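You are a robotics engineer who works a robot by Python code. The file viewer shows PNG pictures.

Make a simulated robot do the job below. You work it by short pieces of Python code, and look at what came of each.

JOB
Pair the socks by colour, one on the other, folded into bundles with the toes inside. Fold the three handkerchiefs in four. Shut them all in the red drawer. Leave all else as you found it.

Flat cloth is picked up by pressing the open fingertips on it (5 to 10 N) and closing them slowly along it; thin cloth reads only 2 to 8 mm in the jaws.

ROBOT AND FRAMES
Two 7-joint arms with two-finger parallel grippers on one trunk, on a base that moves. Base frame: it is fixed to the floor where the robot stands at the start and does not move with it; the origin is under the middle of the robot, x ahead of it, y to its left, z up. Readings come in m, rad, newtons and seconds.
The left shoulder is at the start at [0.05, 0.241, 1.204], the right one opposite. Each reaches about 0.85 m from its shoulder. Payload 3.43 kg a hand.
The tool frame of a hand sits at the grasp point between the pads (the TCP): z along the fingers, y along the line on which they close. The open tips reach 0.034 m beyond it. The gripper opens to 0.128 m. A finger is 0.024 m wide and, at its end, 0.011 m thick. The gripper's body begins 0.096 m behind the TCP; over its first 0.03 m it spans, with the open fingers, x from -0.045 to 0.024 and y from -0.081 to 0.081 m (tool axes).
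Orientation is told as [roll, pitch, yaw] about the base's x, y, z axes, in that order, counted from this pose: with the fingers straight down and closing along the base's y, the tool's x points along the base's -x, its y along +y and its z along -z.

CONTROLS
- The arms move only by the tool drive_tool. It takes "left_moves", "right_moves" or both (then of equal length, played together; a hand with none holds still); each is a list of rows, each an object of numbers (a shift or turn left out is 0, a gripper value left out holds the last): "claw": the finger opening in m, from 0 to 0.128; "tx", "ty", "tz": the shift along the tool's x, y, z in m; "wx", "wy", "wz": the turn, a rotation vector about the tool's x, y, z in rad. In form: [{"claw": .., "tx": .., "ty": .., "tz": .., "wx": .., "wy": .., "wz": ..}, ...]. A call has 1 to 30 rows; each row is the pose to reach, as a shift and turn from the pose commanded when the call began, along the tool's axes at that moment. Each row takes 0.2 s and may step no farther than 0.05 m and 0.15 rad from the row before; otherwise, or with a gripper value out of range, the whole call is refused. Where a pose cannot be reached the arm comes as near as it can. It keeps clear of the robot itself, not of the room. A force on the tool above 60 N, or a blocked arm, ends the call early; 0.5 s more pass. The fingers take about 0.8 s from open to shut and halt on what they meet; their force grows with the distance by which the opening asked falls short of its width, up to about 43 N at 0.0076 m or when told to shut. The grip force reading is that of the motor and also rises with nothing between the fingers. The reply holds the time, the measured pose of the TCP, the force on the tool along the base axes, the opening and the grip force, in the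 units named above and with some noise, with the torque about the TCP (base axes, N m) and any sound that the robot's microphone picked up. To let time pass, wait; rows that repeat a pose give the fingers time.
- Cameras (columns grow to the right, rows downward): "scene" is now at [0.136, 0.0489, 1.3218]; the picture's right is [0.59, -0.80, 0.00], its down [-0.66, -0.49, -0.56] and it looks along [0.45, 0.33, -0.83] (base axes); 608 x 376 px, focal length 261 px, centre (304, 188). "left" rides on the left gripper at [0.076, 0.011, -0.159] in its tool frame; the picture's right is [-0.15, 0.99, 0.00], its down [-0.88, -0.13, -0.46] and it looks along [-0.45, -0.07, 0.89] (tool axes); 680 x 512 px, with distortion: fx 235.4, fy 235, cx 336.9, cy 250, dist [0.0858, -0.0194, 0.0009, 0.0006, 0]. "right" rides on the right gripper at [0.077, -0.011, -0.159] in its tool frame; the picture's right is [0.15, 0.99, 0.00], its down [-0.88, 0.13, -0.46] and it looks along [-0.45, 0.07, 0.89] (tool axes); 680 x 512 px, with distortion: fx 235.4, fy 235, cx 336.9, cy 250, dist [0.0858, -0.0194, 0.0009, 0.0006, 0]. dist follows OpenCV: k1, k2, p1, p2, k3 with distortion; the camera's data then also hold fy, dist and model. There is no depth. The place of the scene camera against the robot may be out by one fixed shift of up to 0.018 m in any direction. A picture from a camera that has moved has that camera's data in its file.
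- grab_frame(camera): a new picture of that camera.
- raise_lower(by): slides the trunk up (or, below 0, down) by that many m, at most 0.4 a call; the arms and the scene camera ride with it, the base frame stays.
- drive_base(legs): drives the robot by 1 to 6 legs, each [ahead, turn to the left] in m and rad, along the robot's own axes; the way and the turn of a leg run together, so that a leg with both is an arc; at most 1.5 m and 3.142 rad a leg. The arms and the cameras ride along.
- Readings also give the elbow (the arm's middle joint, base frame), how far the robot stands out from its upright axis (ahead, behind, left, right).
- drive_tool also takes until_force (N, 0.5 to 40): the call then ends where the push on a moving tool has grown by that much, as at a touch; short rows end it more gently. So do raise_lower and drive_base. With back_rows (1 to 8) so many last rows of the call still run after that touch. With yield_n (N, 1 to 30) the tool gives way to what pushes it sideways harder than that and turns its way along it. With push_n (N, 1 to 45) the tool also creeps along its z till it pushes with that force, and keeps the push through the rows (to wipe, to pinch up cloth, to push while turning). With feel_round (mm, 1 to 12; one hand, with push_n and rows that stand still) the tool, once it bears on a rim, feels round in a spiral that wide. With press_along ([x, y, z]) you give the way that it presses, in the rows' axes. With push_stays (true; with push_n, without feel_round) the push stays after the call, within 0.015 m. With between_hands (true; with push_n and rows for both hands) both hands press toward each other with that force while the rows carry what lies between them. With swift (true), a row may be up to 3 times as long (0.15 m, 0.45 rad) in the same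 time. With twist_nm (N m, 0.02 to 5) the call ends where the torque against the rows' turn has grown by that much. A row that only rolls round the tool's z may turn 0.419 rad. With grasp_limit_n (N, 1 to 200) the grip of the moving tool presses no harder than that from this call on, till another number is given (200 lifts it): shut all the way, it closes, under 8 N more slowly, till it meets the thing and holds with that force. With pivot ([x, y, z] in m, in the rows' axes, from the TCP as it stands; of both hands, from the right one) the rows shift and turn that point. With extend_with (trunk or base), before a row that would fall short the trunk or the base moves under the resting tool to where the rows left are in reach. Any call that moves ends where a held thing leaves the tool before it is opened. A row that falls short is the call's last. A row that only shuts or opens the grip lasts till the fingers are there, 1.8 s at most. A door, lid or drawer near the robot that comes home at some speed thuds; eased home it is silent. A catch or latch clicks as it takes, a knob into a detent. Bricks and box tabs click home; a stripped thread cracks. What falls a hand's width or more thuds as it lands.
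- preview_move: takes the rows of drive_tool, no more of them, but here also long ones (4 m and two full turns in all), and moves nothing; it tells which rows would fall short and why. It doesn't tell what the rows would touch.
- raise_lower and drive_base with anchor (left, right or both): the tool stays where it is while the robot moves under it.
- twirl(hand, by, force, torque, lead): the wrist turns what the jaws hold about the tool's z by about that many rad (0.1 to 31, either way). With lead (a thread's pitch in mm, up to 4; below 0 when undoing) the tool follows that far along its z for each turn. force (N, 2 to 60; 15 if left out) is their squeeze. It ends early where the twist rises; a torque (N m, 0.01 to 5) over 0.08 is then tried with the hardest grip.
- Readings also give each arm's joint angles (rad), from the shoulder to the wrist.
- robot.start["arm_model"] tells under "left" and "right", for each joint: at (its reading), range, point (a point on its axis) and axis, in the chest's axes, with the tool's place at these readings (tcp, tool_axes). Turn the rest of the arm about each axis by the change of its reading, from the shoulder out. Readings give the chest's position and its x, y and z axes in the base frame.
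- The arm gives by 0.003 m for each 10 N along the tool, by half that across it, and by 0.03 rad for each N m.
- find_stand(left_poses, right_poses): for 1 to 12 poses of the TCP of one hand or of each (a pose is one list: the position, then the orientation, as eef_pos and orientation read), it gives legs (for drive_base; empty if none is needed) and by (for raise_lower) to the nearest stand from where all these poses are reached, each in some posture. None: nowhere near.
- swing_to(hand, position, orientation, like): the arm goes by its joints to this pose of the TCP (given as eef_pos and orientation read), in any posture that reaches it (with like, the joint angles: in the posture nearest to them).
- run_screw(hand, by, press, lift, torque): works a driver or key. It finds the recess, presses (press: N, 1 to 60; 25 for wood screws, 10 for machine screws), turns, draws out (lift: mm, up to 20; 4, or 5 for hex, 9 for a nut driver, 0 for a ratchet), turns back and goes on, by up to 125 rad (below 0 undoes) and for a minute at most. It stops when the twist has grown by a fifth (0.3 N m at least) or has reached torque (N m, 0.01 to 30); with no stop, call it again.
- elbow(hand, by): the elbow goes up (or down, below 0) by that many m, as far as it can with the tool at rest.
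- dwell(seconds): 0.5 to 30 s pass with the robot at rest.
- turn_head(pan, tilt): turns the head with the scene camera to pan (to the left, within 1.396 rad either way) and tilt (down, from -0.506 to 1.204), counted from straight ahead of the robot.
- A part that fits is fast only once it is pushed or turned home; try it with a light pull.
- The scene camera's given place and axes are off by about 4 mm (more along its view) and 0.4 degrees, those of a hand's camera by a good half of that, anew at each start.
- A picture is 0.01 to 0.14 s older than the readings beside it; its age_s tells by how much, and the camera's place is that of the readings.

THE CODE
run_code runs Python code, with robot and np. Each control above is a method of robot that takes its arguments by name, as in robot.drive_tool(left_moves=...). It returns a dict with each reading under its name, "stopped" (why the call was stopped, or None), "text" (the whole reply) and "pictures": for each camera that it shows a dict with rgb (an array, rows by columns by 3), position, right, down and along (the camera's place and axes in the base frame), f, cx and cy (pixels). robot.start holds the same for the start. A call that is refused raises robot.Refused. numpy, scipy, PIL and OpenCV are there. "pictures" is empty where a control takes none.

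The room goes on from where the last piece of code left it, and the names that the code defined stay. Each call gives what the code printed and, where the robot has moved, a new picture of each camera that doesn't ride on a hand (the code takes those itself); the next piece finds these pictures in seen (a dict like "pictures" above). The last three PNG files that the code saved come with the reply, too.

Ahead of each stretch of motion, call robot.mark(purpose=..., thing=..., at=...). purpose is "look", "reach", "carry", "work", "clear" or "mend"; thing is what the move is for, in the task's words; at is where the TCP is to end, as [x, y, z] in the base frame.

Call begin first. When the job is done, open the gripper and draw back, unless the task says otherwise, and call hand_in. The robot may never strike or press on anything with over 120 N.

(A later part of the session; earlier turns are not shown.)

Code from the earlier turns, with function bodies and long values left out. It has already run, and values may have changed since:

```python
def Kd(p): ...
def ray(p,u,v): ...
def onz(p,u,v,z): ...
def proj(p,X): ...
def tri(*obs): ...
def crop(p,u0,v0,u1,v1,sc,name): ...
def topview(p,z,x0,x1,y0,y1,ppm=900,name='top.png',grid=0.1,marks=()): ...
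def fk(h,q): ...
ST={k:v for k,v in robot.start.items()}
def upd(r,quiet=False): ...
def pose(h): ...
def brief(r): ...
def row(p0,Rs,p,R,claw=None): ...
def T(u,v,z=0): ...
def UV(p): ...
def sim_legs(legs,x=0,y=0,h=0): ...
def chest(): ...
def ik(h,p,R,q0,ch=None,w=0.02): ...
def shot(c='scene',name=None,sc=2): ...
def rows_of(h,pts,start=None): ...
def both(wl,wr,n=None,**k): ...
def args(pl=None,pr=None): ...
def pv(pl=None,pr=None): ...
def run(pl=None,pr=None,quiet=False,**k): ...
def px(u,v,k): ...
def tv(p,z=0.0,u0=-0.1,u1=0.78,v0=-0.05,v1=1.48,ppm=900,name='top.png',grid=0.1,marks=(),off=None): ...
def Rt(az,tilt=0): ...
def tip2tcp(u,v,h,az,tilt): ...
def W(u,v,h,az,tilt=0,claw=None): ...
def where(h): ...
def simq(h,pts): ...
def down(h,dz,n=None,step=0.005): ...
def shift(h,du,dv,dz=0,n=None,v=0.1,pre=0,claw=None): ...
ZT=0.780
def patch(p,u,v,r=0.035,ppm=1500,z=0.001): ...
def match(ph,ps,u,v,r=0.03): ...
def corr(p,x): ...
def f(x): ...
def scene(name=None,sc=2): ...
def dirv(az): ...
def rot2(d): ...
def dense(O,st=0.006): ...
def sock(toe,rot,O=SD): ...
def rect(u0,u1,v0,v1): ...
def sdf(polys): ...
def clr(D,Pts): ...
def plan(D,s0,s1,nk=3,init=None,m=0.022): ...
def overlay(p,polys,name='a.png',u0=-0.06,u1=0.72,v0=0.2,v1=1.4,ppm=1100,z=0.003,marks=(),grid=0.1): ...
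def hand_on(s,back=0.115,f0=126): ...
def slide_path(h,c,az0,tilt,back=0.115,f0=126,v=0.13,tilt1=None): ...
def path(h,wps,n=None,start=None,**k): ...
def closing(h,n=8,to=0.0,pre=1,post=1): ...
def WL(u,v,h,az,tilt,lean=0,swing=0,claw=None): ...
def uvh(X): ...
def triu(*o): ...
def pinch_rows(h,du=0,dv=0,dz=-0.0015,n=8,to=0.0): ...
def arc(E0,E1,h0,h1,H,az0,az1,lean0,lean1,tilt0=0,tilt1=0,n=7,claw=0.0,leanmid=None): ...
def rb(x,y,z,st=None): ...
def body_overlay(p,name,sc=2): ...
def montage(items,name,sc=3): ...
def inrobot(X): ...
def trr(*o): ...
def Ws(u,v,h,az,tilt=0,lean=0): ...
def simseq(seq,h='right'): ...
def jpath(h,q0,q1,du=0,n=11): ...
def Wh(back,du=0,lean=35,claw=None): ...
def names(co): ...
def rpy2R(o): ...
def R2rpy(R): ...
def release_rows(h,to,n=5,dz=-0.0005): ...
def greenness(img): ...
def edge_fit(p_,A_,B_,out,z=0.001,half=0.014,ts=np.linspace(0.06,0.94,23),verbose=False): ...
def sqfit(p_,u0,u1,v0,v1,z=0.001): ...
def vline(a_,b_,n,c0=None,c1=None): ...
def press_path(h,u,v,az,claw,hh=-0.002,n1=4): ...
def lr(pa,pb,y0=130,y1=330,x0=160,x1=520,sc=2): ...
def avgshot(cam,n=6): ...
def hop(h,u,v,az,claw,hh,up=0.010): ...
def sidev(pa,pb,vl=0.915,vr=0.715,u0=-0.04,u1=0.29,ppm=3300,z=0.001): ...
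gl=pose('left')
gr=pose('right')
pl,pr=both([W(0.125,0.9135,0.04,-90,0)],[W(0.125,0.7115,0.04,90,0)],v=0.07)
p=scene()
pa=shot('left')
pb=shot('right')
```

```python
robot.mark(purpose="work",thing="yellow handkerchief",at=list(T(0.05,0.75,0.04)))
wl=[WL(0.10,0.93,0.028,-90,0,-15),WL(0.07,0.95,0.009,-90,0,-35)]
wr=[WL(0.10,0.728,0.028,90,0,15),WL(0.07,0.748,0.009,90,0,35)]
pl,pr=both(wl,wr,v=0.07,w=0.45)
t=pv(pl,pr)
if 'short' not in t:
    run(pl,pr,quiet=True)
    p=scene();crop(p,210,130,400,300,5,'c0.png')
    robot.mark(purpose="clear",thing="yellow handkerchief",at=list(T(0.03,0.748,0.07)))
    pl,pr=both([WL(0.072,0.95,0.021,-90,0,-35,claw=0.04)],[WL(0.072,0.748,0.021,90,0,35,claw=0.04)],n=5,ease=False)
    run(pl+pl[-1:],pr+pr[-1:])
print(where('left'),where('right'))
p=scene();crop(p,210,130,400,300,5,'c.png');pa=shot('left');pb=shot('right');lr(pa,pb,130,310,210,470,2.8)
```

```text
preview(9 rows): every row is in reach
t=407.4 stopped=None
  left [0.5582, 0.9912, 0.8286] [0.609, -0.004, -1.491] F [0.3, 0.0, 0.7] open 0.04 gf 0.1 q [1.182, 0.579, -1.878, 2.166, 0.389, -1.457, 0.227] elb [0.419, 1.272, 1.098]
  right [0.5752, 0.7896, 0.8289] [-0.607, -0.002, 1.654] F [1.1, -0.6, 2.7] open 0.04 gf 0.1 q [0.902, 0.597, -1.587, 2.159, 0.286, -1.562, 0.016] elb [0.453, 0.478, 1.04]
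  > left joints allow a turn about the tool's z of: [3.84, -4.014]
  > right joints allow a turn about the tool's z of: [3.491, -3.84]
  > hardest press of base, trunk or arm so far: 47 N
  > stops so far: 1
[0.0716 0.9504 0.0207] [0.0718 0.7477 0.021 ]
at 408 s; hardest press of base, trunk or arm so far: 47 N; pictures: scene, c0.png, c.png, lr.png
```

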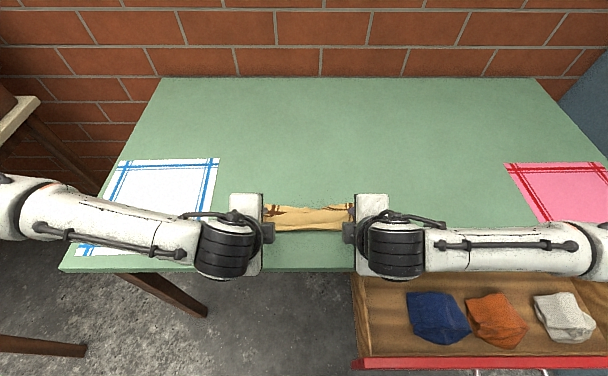

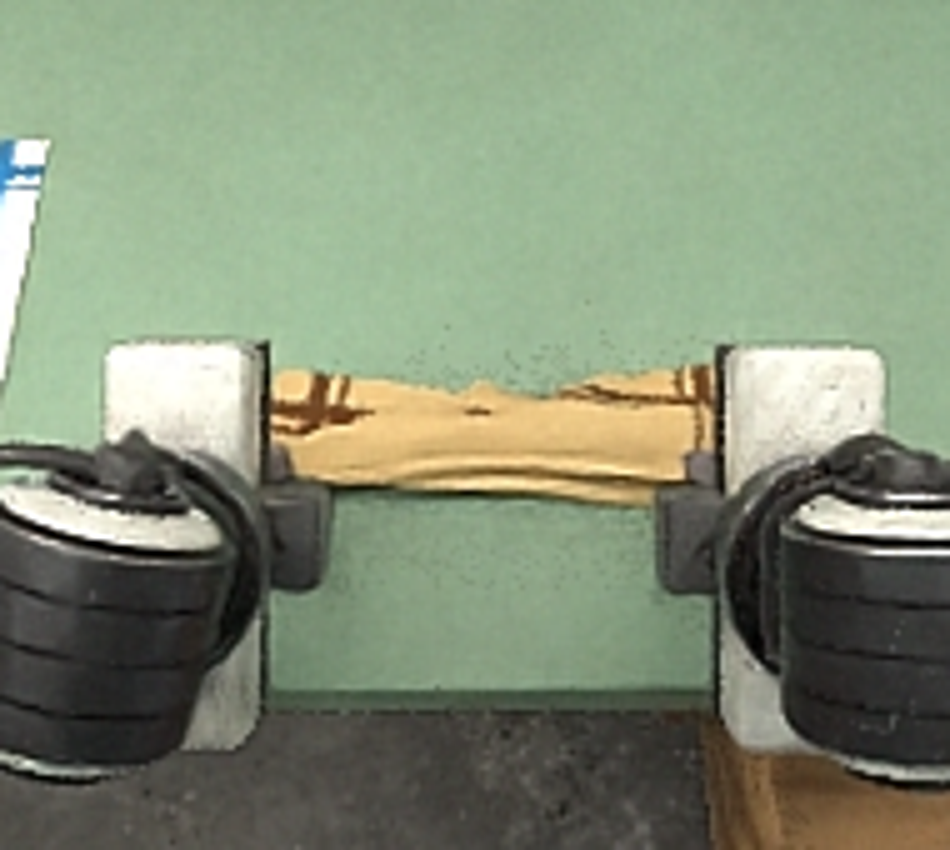

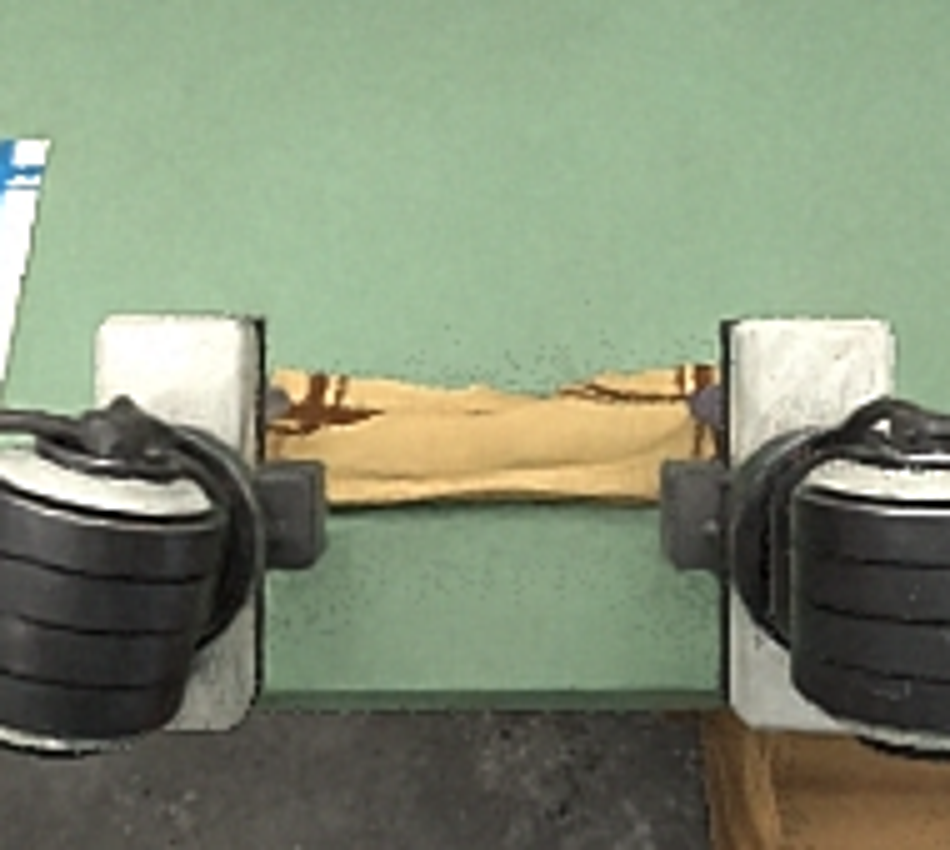

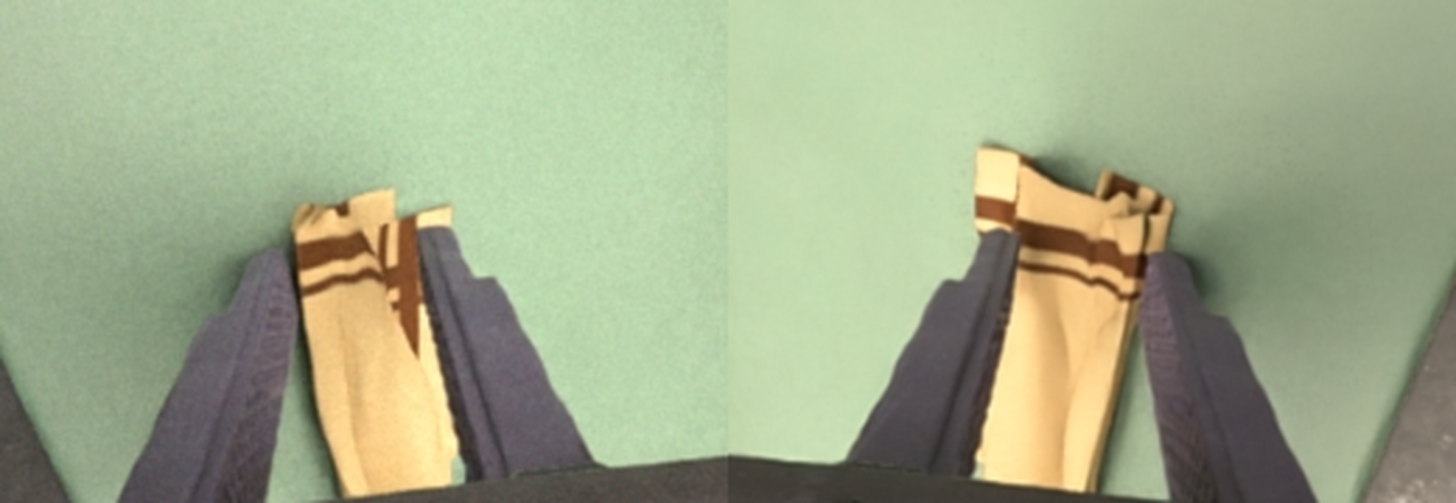

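```python
pa=avgshot('left',3);pb=avgshot('right',3)
crop(pa,295,180,400,300,9,'c0.png');crop(pb,280,165,390,285,9,'c1.png')
sidev(pa,pb,vl=0.94,vr=0.755,u0=0.02,u1=0.17,ppm=5000,z=0.004)
```

```text
at 408 s; hardest press of base, trunk or arm so far: 47 N; pictures: c0.png, c1.png, ab.png
```

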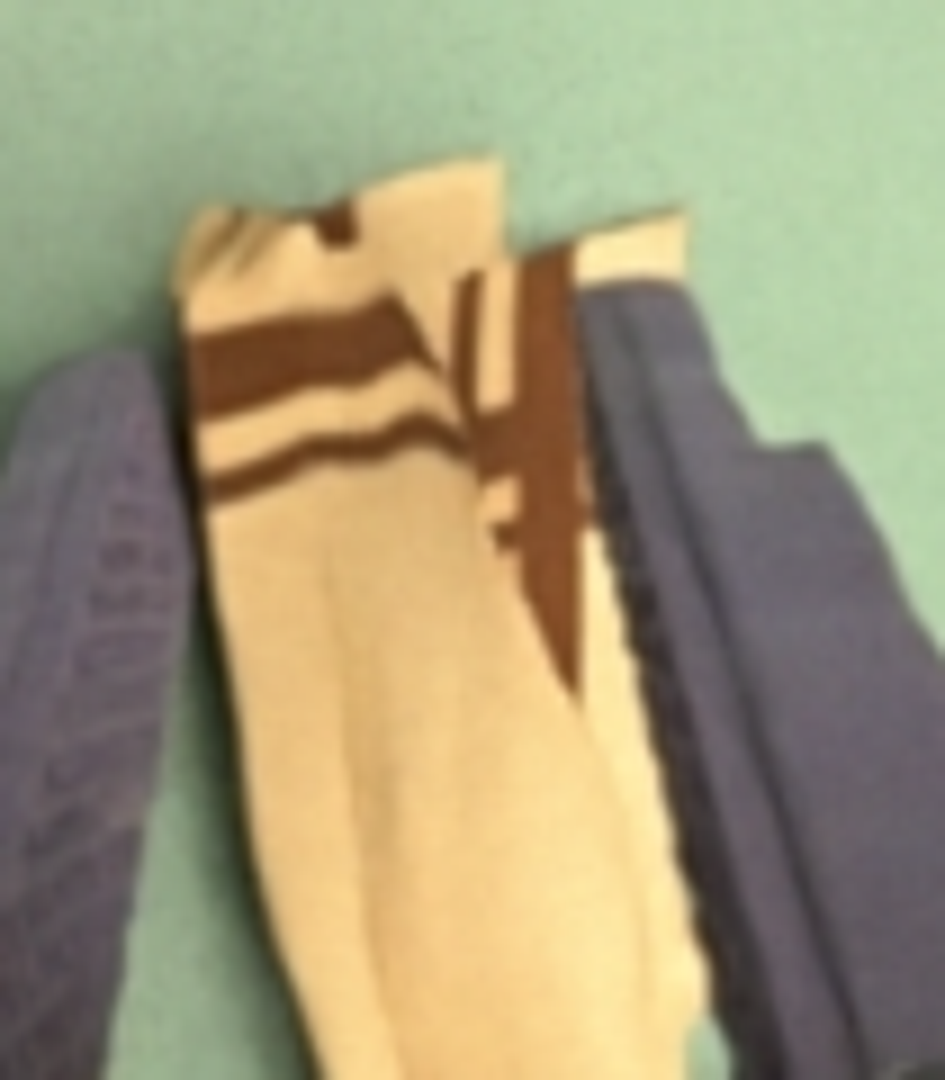

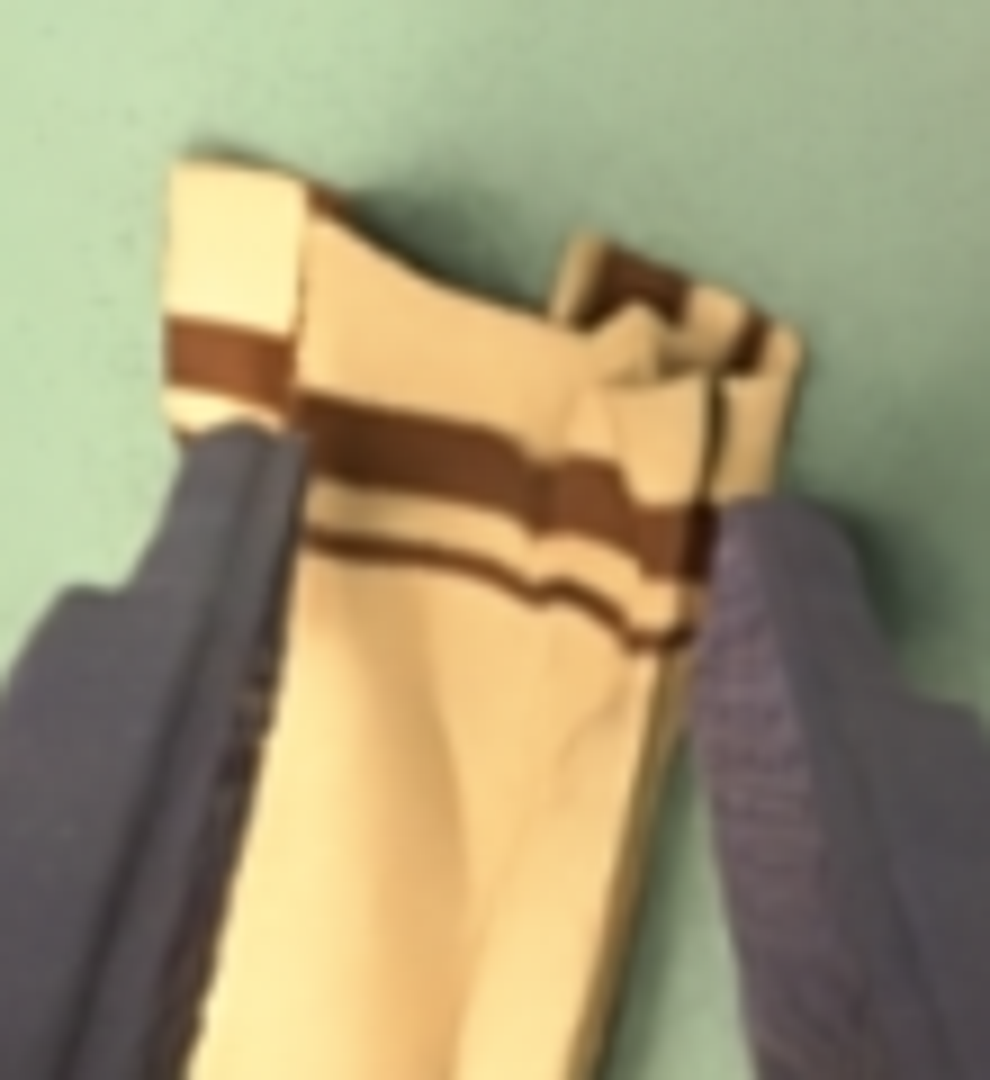

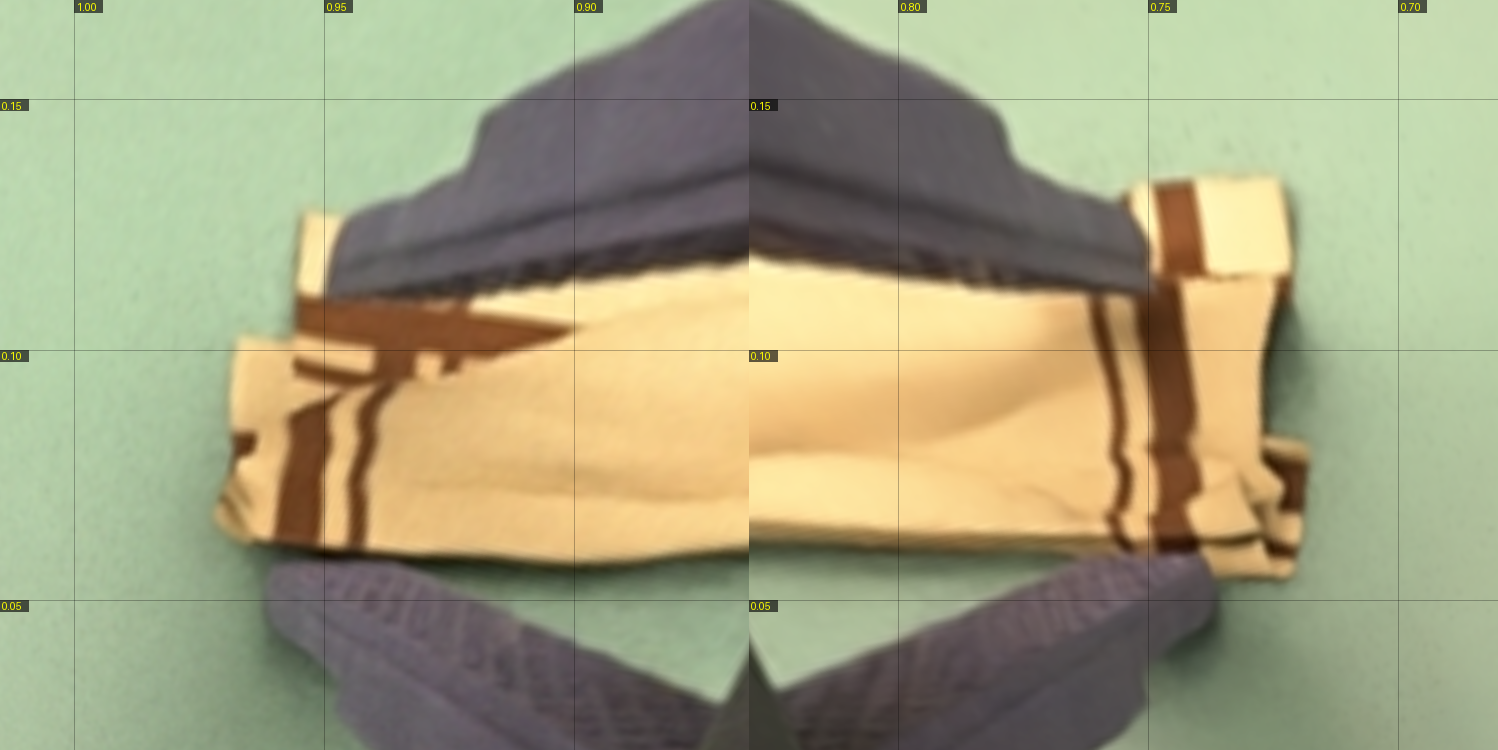

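```python
robot.mark(purpose="mend",thing="yellow handkerchief",at=list(T(0.22,0.736,0.034)))
wl=[WL(0.066,0.95,0.042,-90,0,-28,claw=0.04),WL(0.10,0.945,0.04,-90,0,-8,claw=0.0),W(0.1175,0.941,0.014,-90,0,0.0)]
wr=[WL(0.066,0.748,0.042,90,0,28,claw=0.04),WL(0.105,0.74,0.042,90,0,8,claw=0.0),W(0.124,0.737,0.018,90,0,0.0)]
pl,pr=both(wl,wr,v=0.1,w=0.5)
t=pv(pl,pr)
if 'short' not in t: run(pl,pr,quiet=True)
print(where('left'),where('right'))
p=scene();crop(p,210,130,400,300,5,'c.png');pa=shot('left');pb=shot('right');sidev(pa,pb,vl=0.94,vr=0.755,u0=0.02,u1=0.17,ppm=5000,z=0.002)
```

```text
preview(9 rows): every row is in reach
[0.1174 0.9402 0.0141] [0.1245 0.7376 0.0181]
at 410 s; hardest press of base, trunk or arm so far: 47 N; pictures: scene, c.png, ab.png
```

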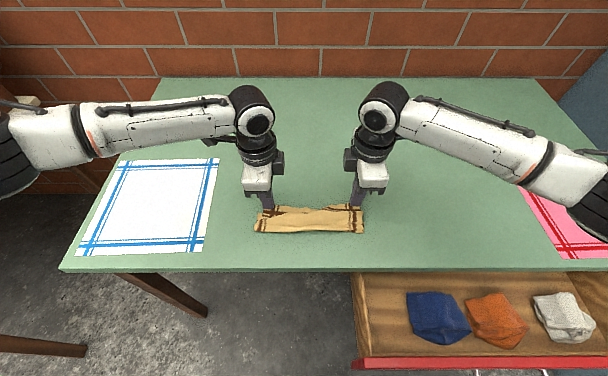

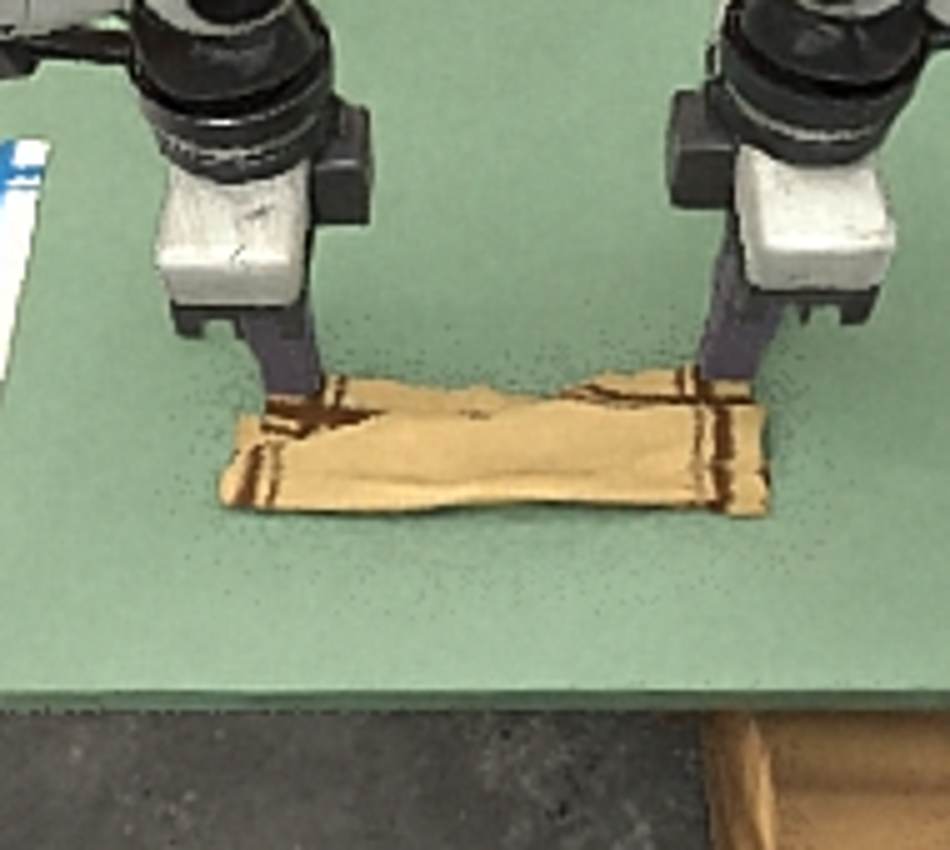

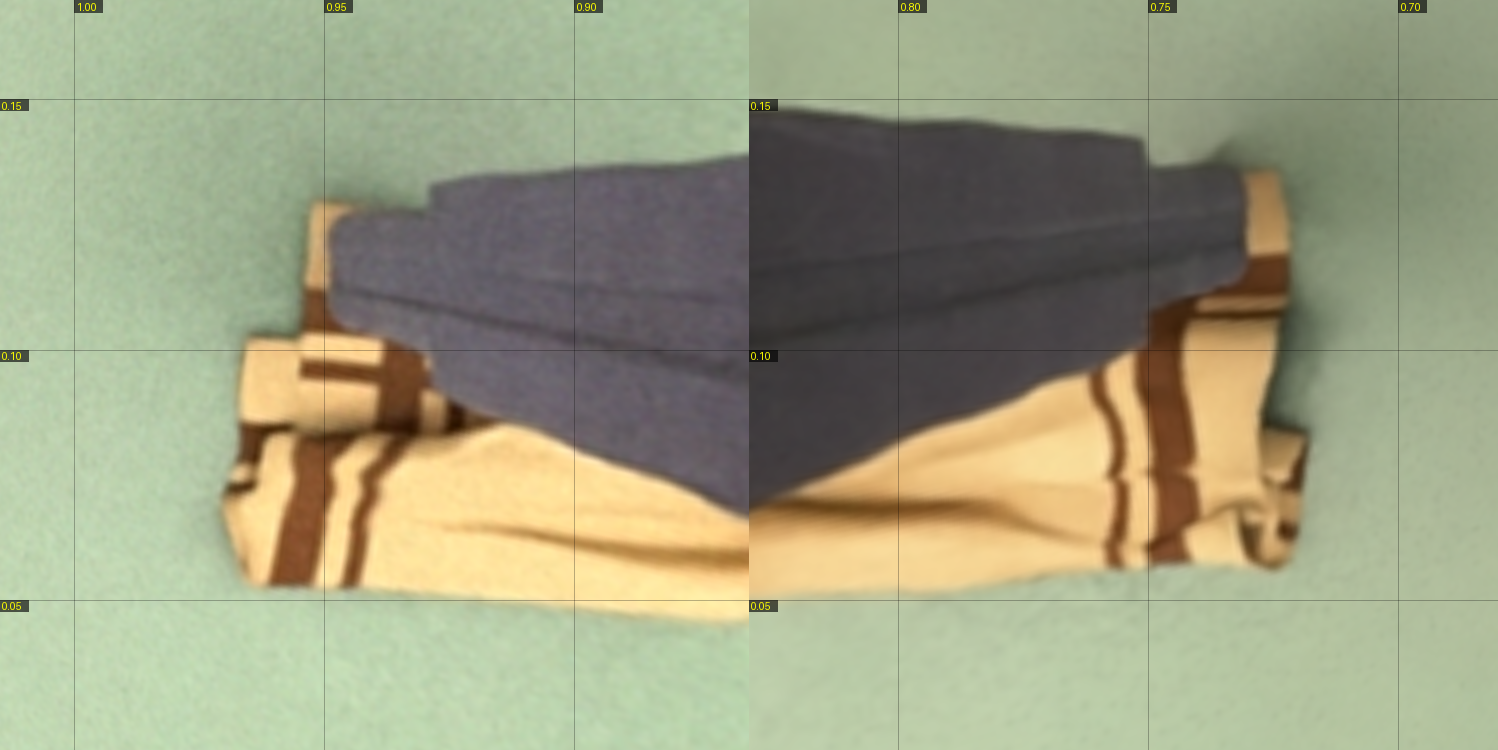

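```python
gl=W(0.1185,0.9405,-0.0008,-90,0);gr=W(0.1245,0.7375,-0.0014,90,0)
pl=vline(pose('left'),gl,4)+[gl];pr=vline(pose('right'),gr,4)+[gr]
pl+=path('left',[W(0.21,0.951,-0.0008,-90,0)],n=10,start=gl[:2]);pr+=path('right',[W(0.213,0.727,-0.0014,90,0)],n=10,start=gr[:2])
t=pv(pl,pr)
if 'short' not in t: run(pl,pr)
print(where('left'),where('right'))
p=scene();crop(p,210,110,400,280,5,'c.png');pa=shot('left');pb=shot('right');sidev(pa,pb,vl=0.94,vr=0.755,u0=0.02,u1=0.25,ppm=4500,z=0.002)
```

```text
preview(15 rows): every row is in reach
t=413.3 stopped=None
  left [0.7151, 1.0055, 0.8151] [0.003, -0.003, -1.487] F [-1.0, 0.1, 5.9] open 0.0 gf 30.3 q [1.292, 0.229, -1.595, 0.972, 1.393, -1.342, -0.812] elb [0.475, 1.174, 1.121]
  right [0.7358, 0.782, 0.8142] [0.0, -0.003, 1.649] F [0.1, -0.5, 7.2] open 0.0 gf 29.3 q [1.155, 0.255, -1.309, 0.991, 1.157, -1.471, -0.857] elb [0.515, 0.582, 1.087]
  > left joints allow a turn about the tool's z of: [2.094, -3.84]
  > right joints allow a turn about the tool's z of: [4.014, -2.094]
  > hardest press of base, trunk or arm so far: 47 N
  > stops so far: 1
[0.2098 0.9516 0.0011] [2.118e-01 7.267e-01 2.000e-04]
at 414 s; hardest press of base, trunk or arm so far: 47 N; pictures: scene, c.png, ab.png
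```

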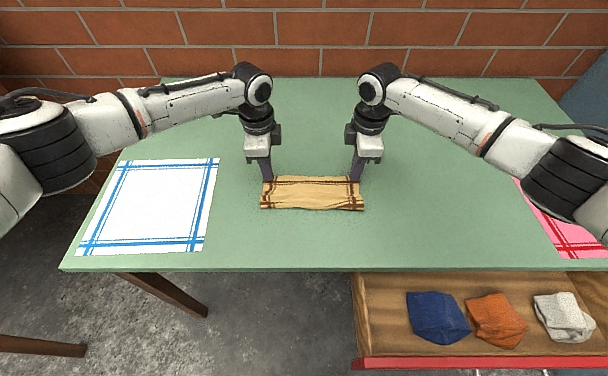

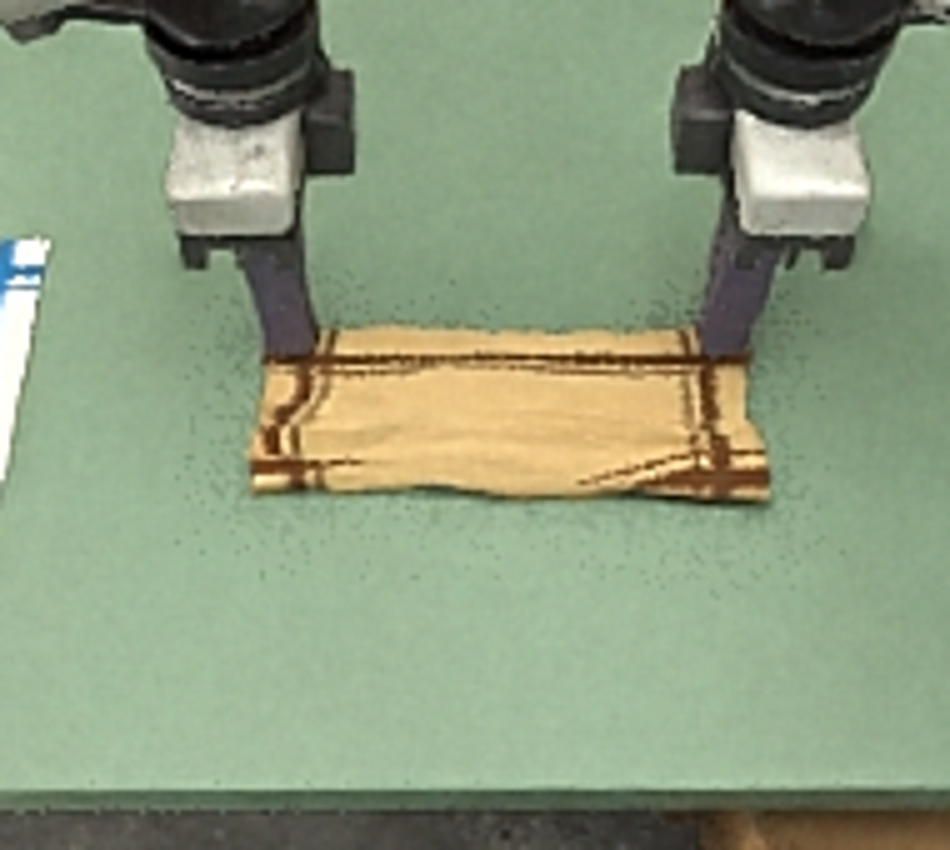

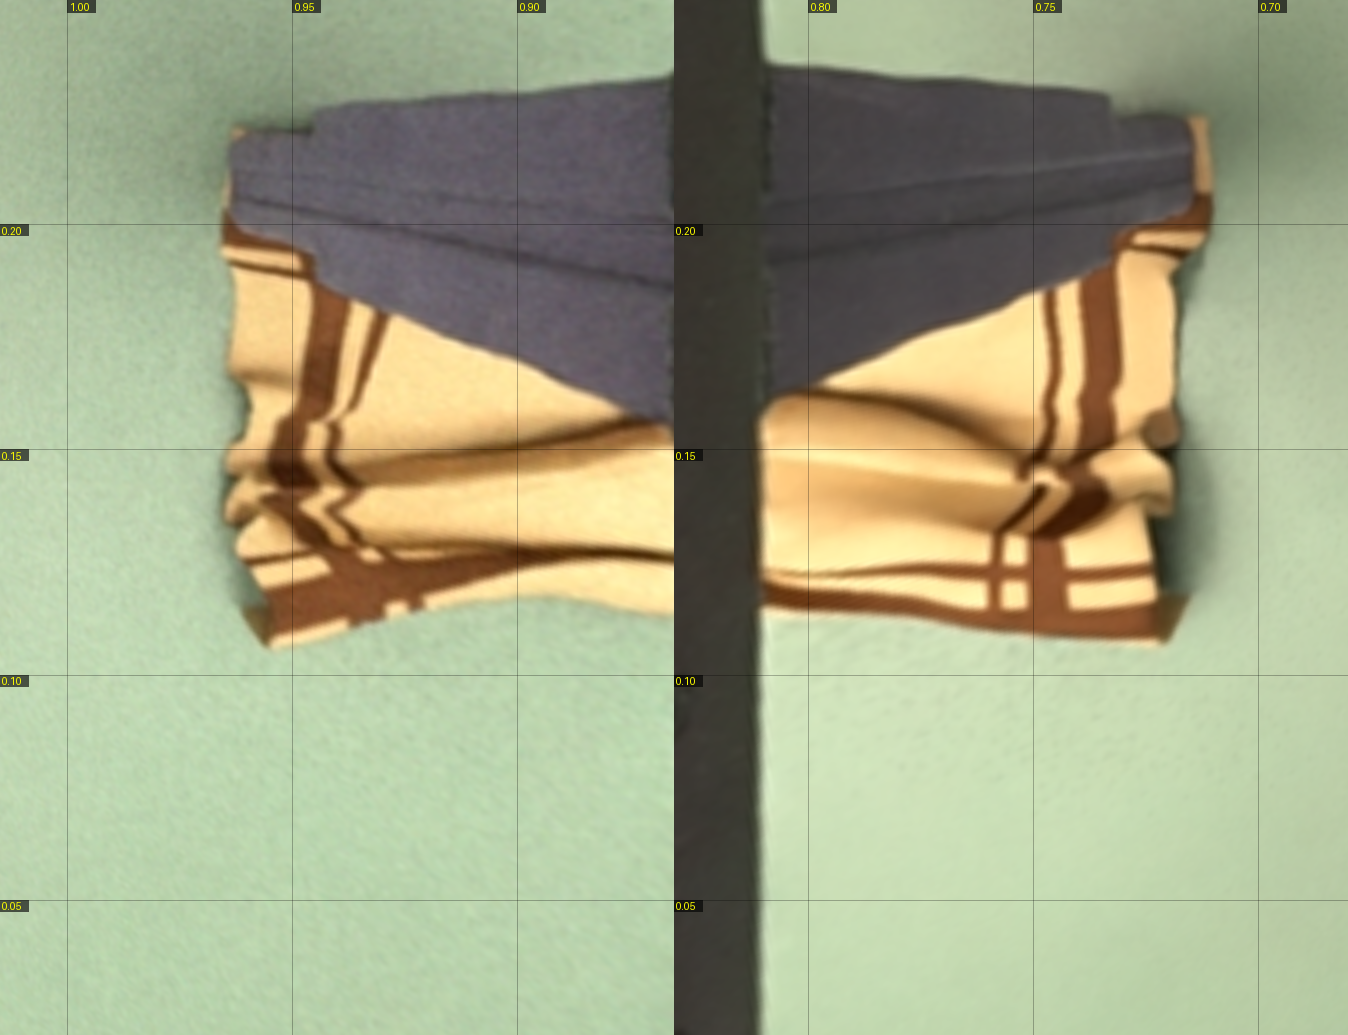

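```python
print(uvh(onz(p,261,208,ZT+0.005)),uvh(onz(p,363,210,ZT+0.005)))
def hop2(h,u,v,az,claw,up=0.02,n=6):
    w_=where(h);p_,R_=pose(h);c_=ST[h+'_opening']
    a_=W(u,v,up+0.002,az,0,claw)
    return [(p_+[0,0,0.009],R_,c_)]+path(h,[(p_+[0,0,up+0.004],R_,c_),a_],n=n,start=(p_+[0,0,0.009],R_),ease=False)+[a_]
pl=hop2('left',0.154,0.938,-90,0.052);pr=hop2('right',0.152,0.742,90,0.052)
run(pl,pr,quiet=True);print(where('left'),where('right'))
pa=shot('left');pb=shot('right');sidev(pa,pb,vl=0.94,vr=0.755,u0=0.07,u1=0.25,ppm=5000,z=0.004)
```

```text
[0.115 0.957 0.005] [0.111 0.715 0.005]
[0.154  0.9386 0.0201] [0.1527 0.7413 0.0207]
at 416 s; hardest press of base, trunk or arm so far: 47 N; pictures: scene, ab.png
```

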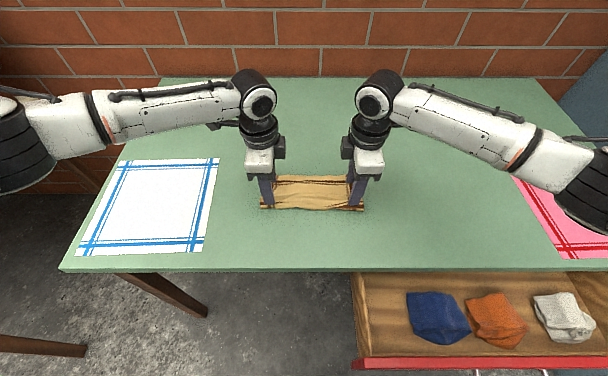

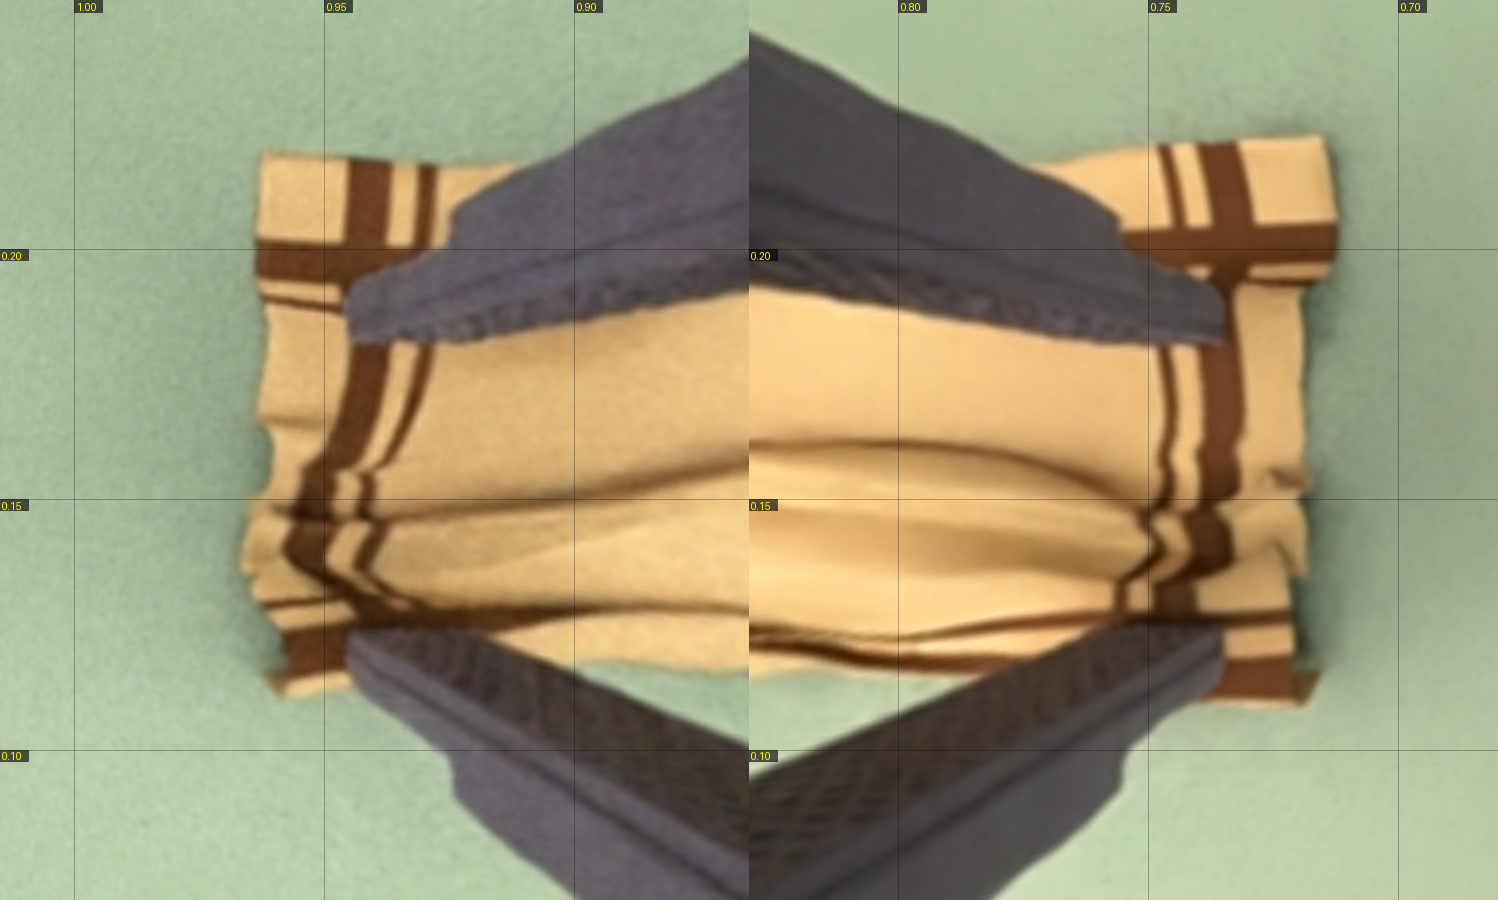

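```python
gl=W(0.154,0.938,-0.0035,-90,0);gr=W(0.152,0.742,-0.004,90,0)
pl=vline(pose('left'),gl,6)+[gl];pr=vline(pose('right'),gr,6)+[gr]
gl2=W(0.119,0.938,-0.0035,-90,0);gr2=W(0.117,0.742,-0.004,90,0)
pl+=vline(gl,gl2,12,0.052,0.128)+[(gl2[0],gl2[1],0.128)]*2;pr+=vline(gr,gr2,12,0.052,0.128)+[(gr2[0],gr2[1],0.128)]*2
run(pl,pr);print(where('left'),where('right'))
p=scene();crop(p,210,110,400,280,5,'c.png');pa=shot('left');pb=shot('right');sidev(pa,pb,vl=0.93,vr=0.755,u0=0.0,u1=0.25,ppm=4200,z=0.002)
```

```text
t=420.0 stopped=None
  left [0.6277, 0.984, 0.815] [0.0, 0.0, -1.485] F [4.2, 0.9, 7.5] open 0.1274 gf 0.1 q [1.272, 0.393, -1.641, 1.457, 1.314, -1.36, -0.473] elb [0.457, 1.222, 1.118]
  right [0.6416, 0.79, 0.8143] [0.002, -0.002, 1.651] F [5.4, 0.7, 9.8] open 0.1278 gf 0.0 q [1.058, 0.426, -1.339, 1.497, 1.11, -1.541, -0.539] elb [0.494, 0.529, 1.068]
  > left joints allow a turn about the tool's z of: [2.443, -4.363]
  > right joints allow a turn about the tool's z of: [4.363, -2.443]
  > hardest press of base, trunk or arm so far: 47 N
  > stops so far: 1
[0.1208 0.9372 0.001 ] [1.185e-01 7.426e-01 3.000e-04]
at 420 s; hardest press of base, trunk or arm so far: 47 N; pictures: scene, c.png, ab.png
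```

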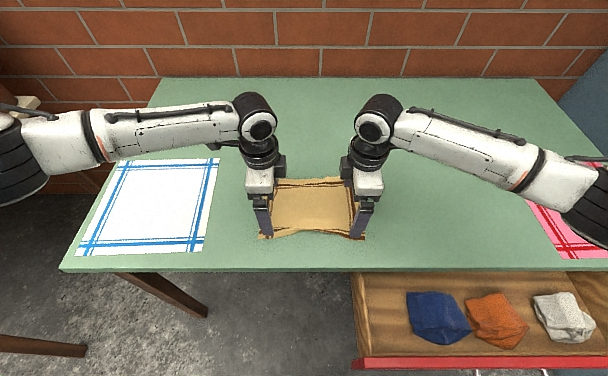

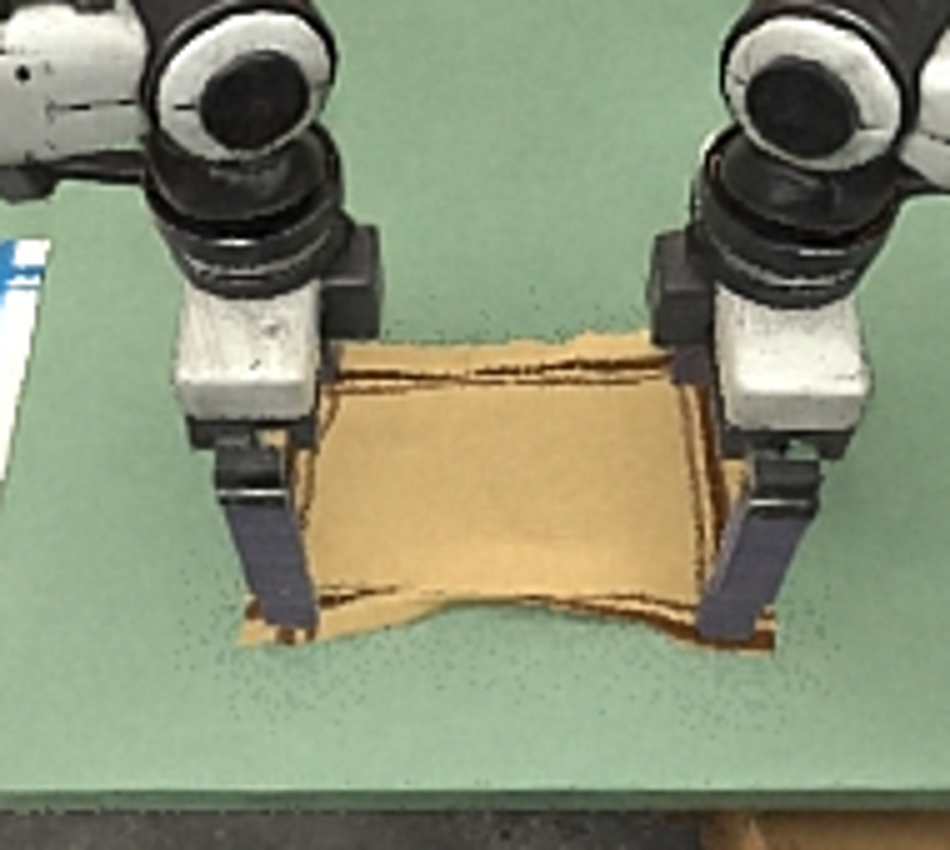

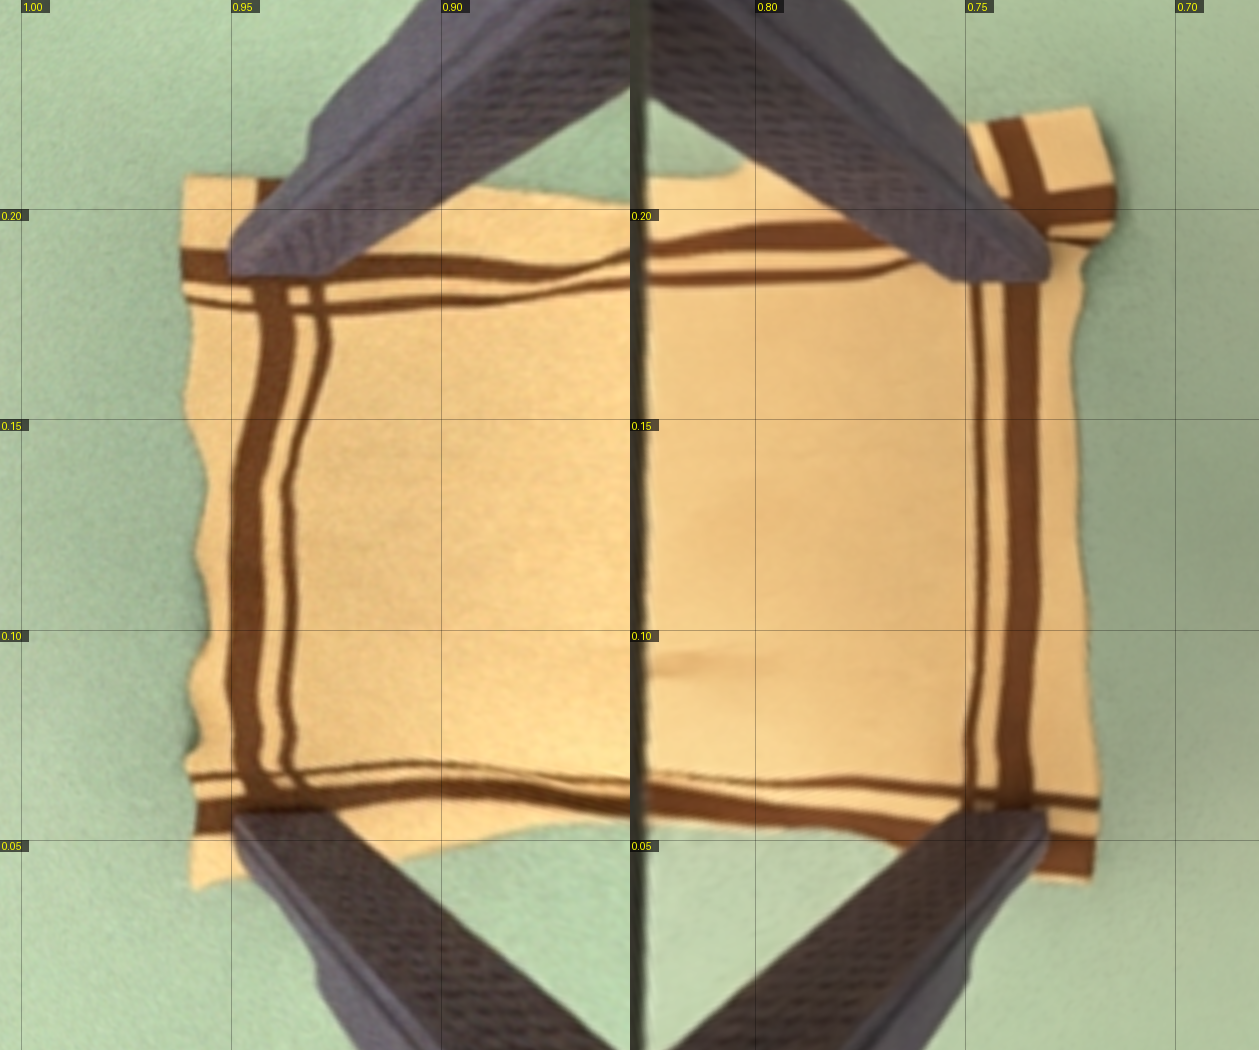

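```python
robot.mark(purpose="mend",thing="yellow handkerchief",at=list(T(0.012,0.724,0.034)))
pl=hop2('left',0.194,0.947,-90,0.0,up=0.012,n=7);pr=hop2('right',0.053,0.734,90,0.0,up=0.012,n=7)
run(pl,pr,quiet=True);print(where('left'),where('right'),ST['left_opening'],ST['right_opening'])
p=scene();crop(p,210,110,400,280,5,'c.png');pa=shot('left');pb=shot('right');sidev(pa,pb,vl=0.93,vr=0.755,u0=0.0,u1=0.25,ppm=4200,z=0.002)
```

```text
[0.1919 0.9468 0.01  ] [0.0512 0.7333 0.0099] 0.0 0.0
at 422 s; hardest press of base, trunk or arm so far: 47 N; pictures: scene, c.png, ab.png
```

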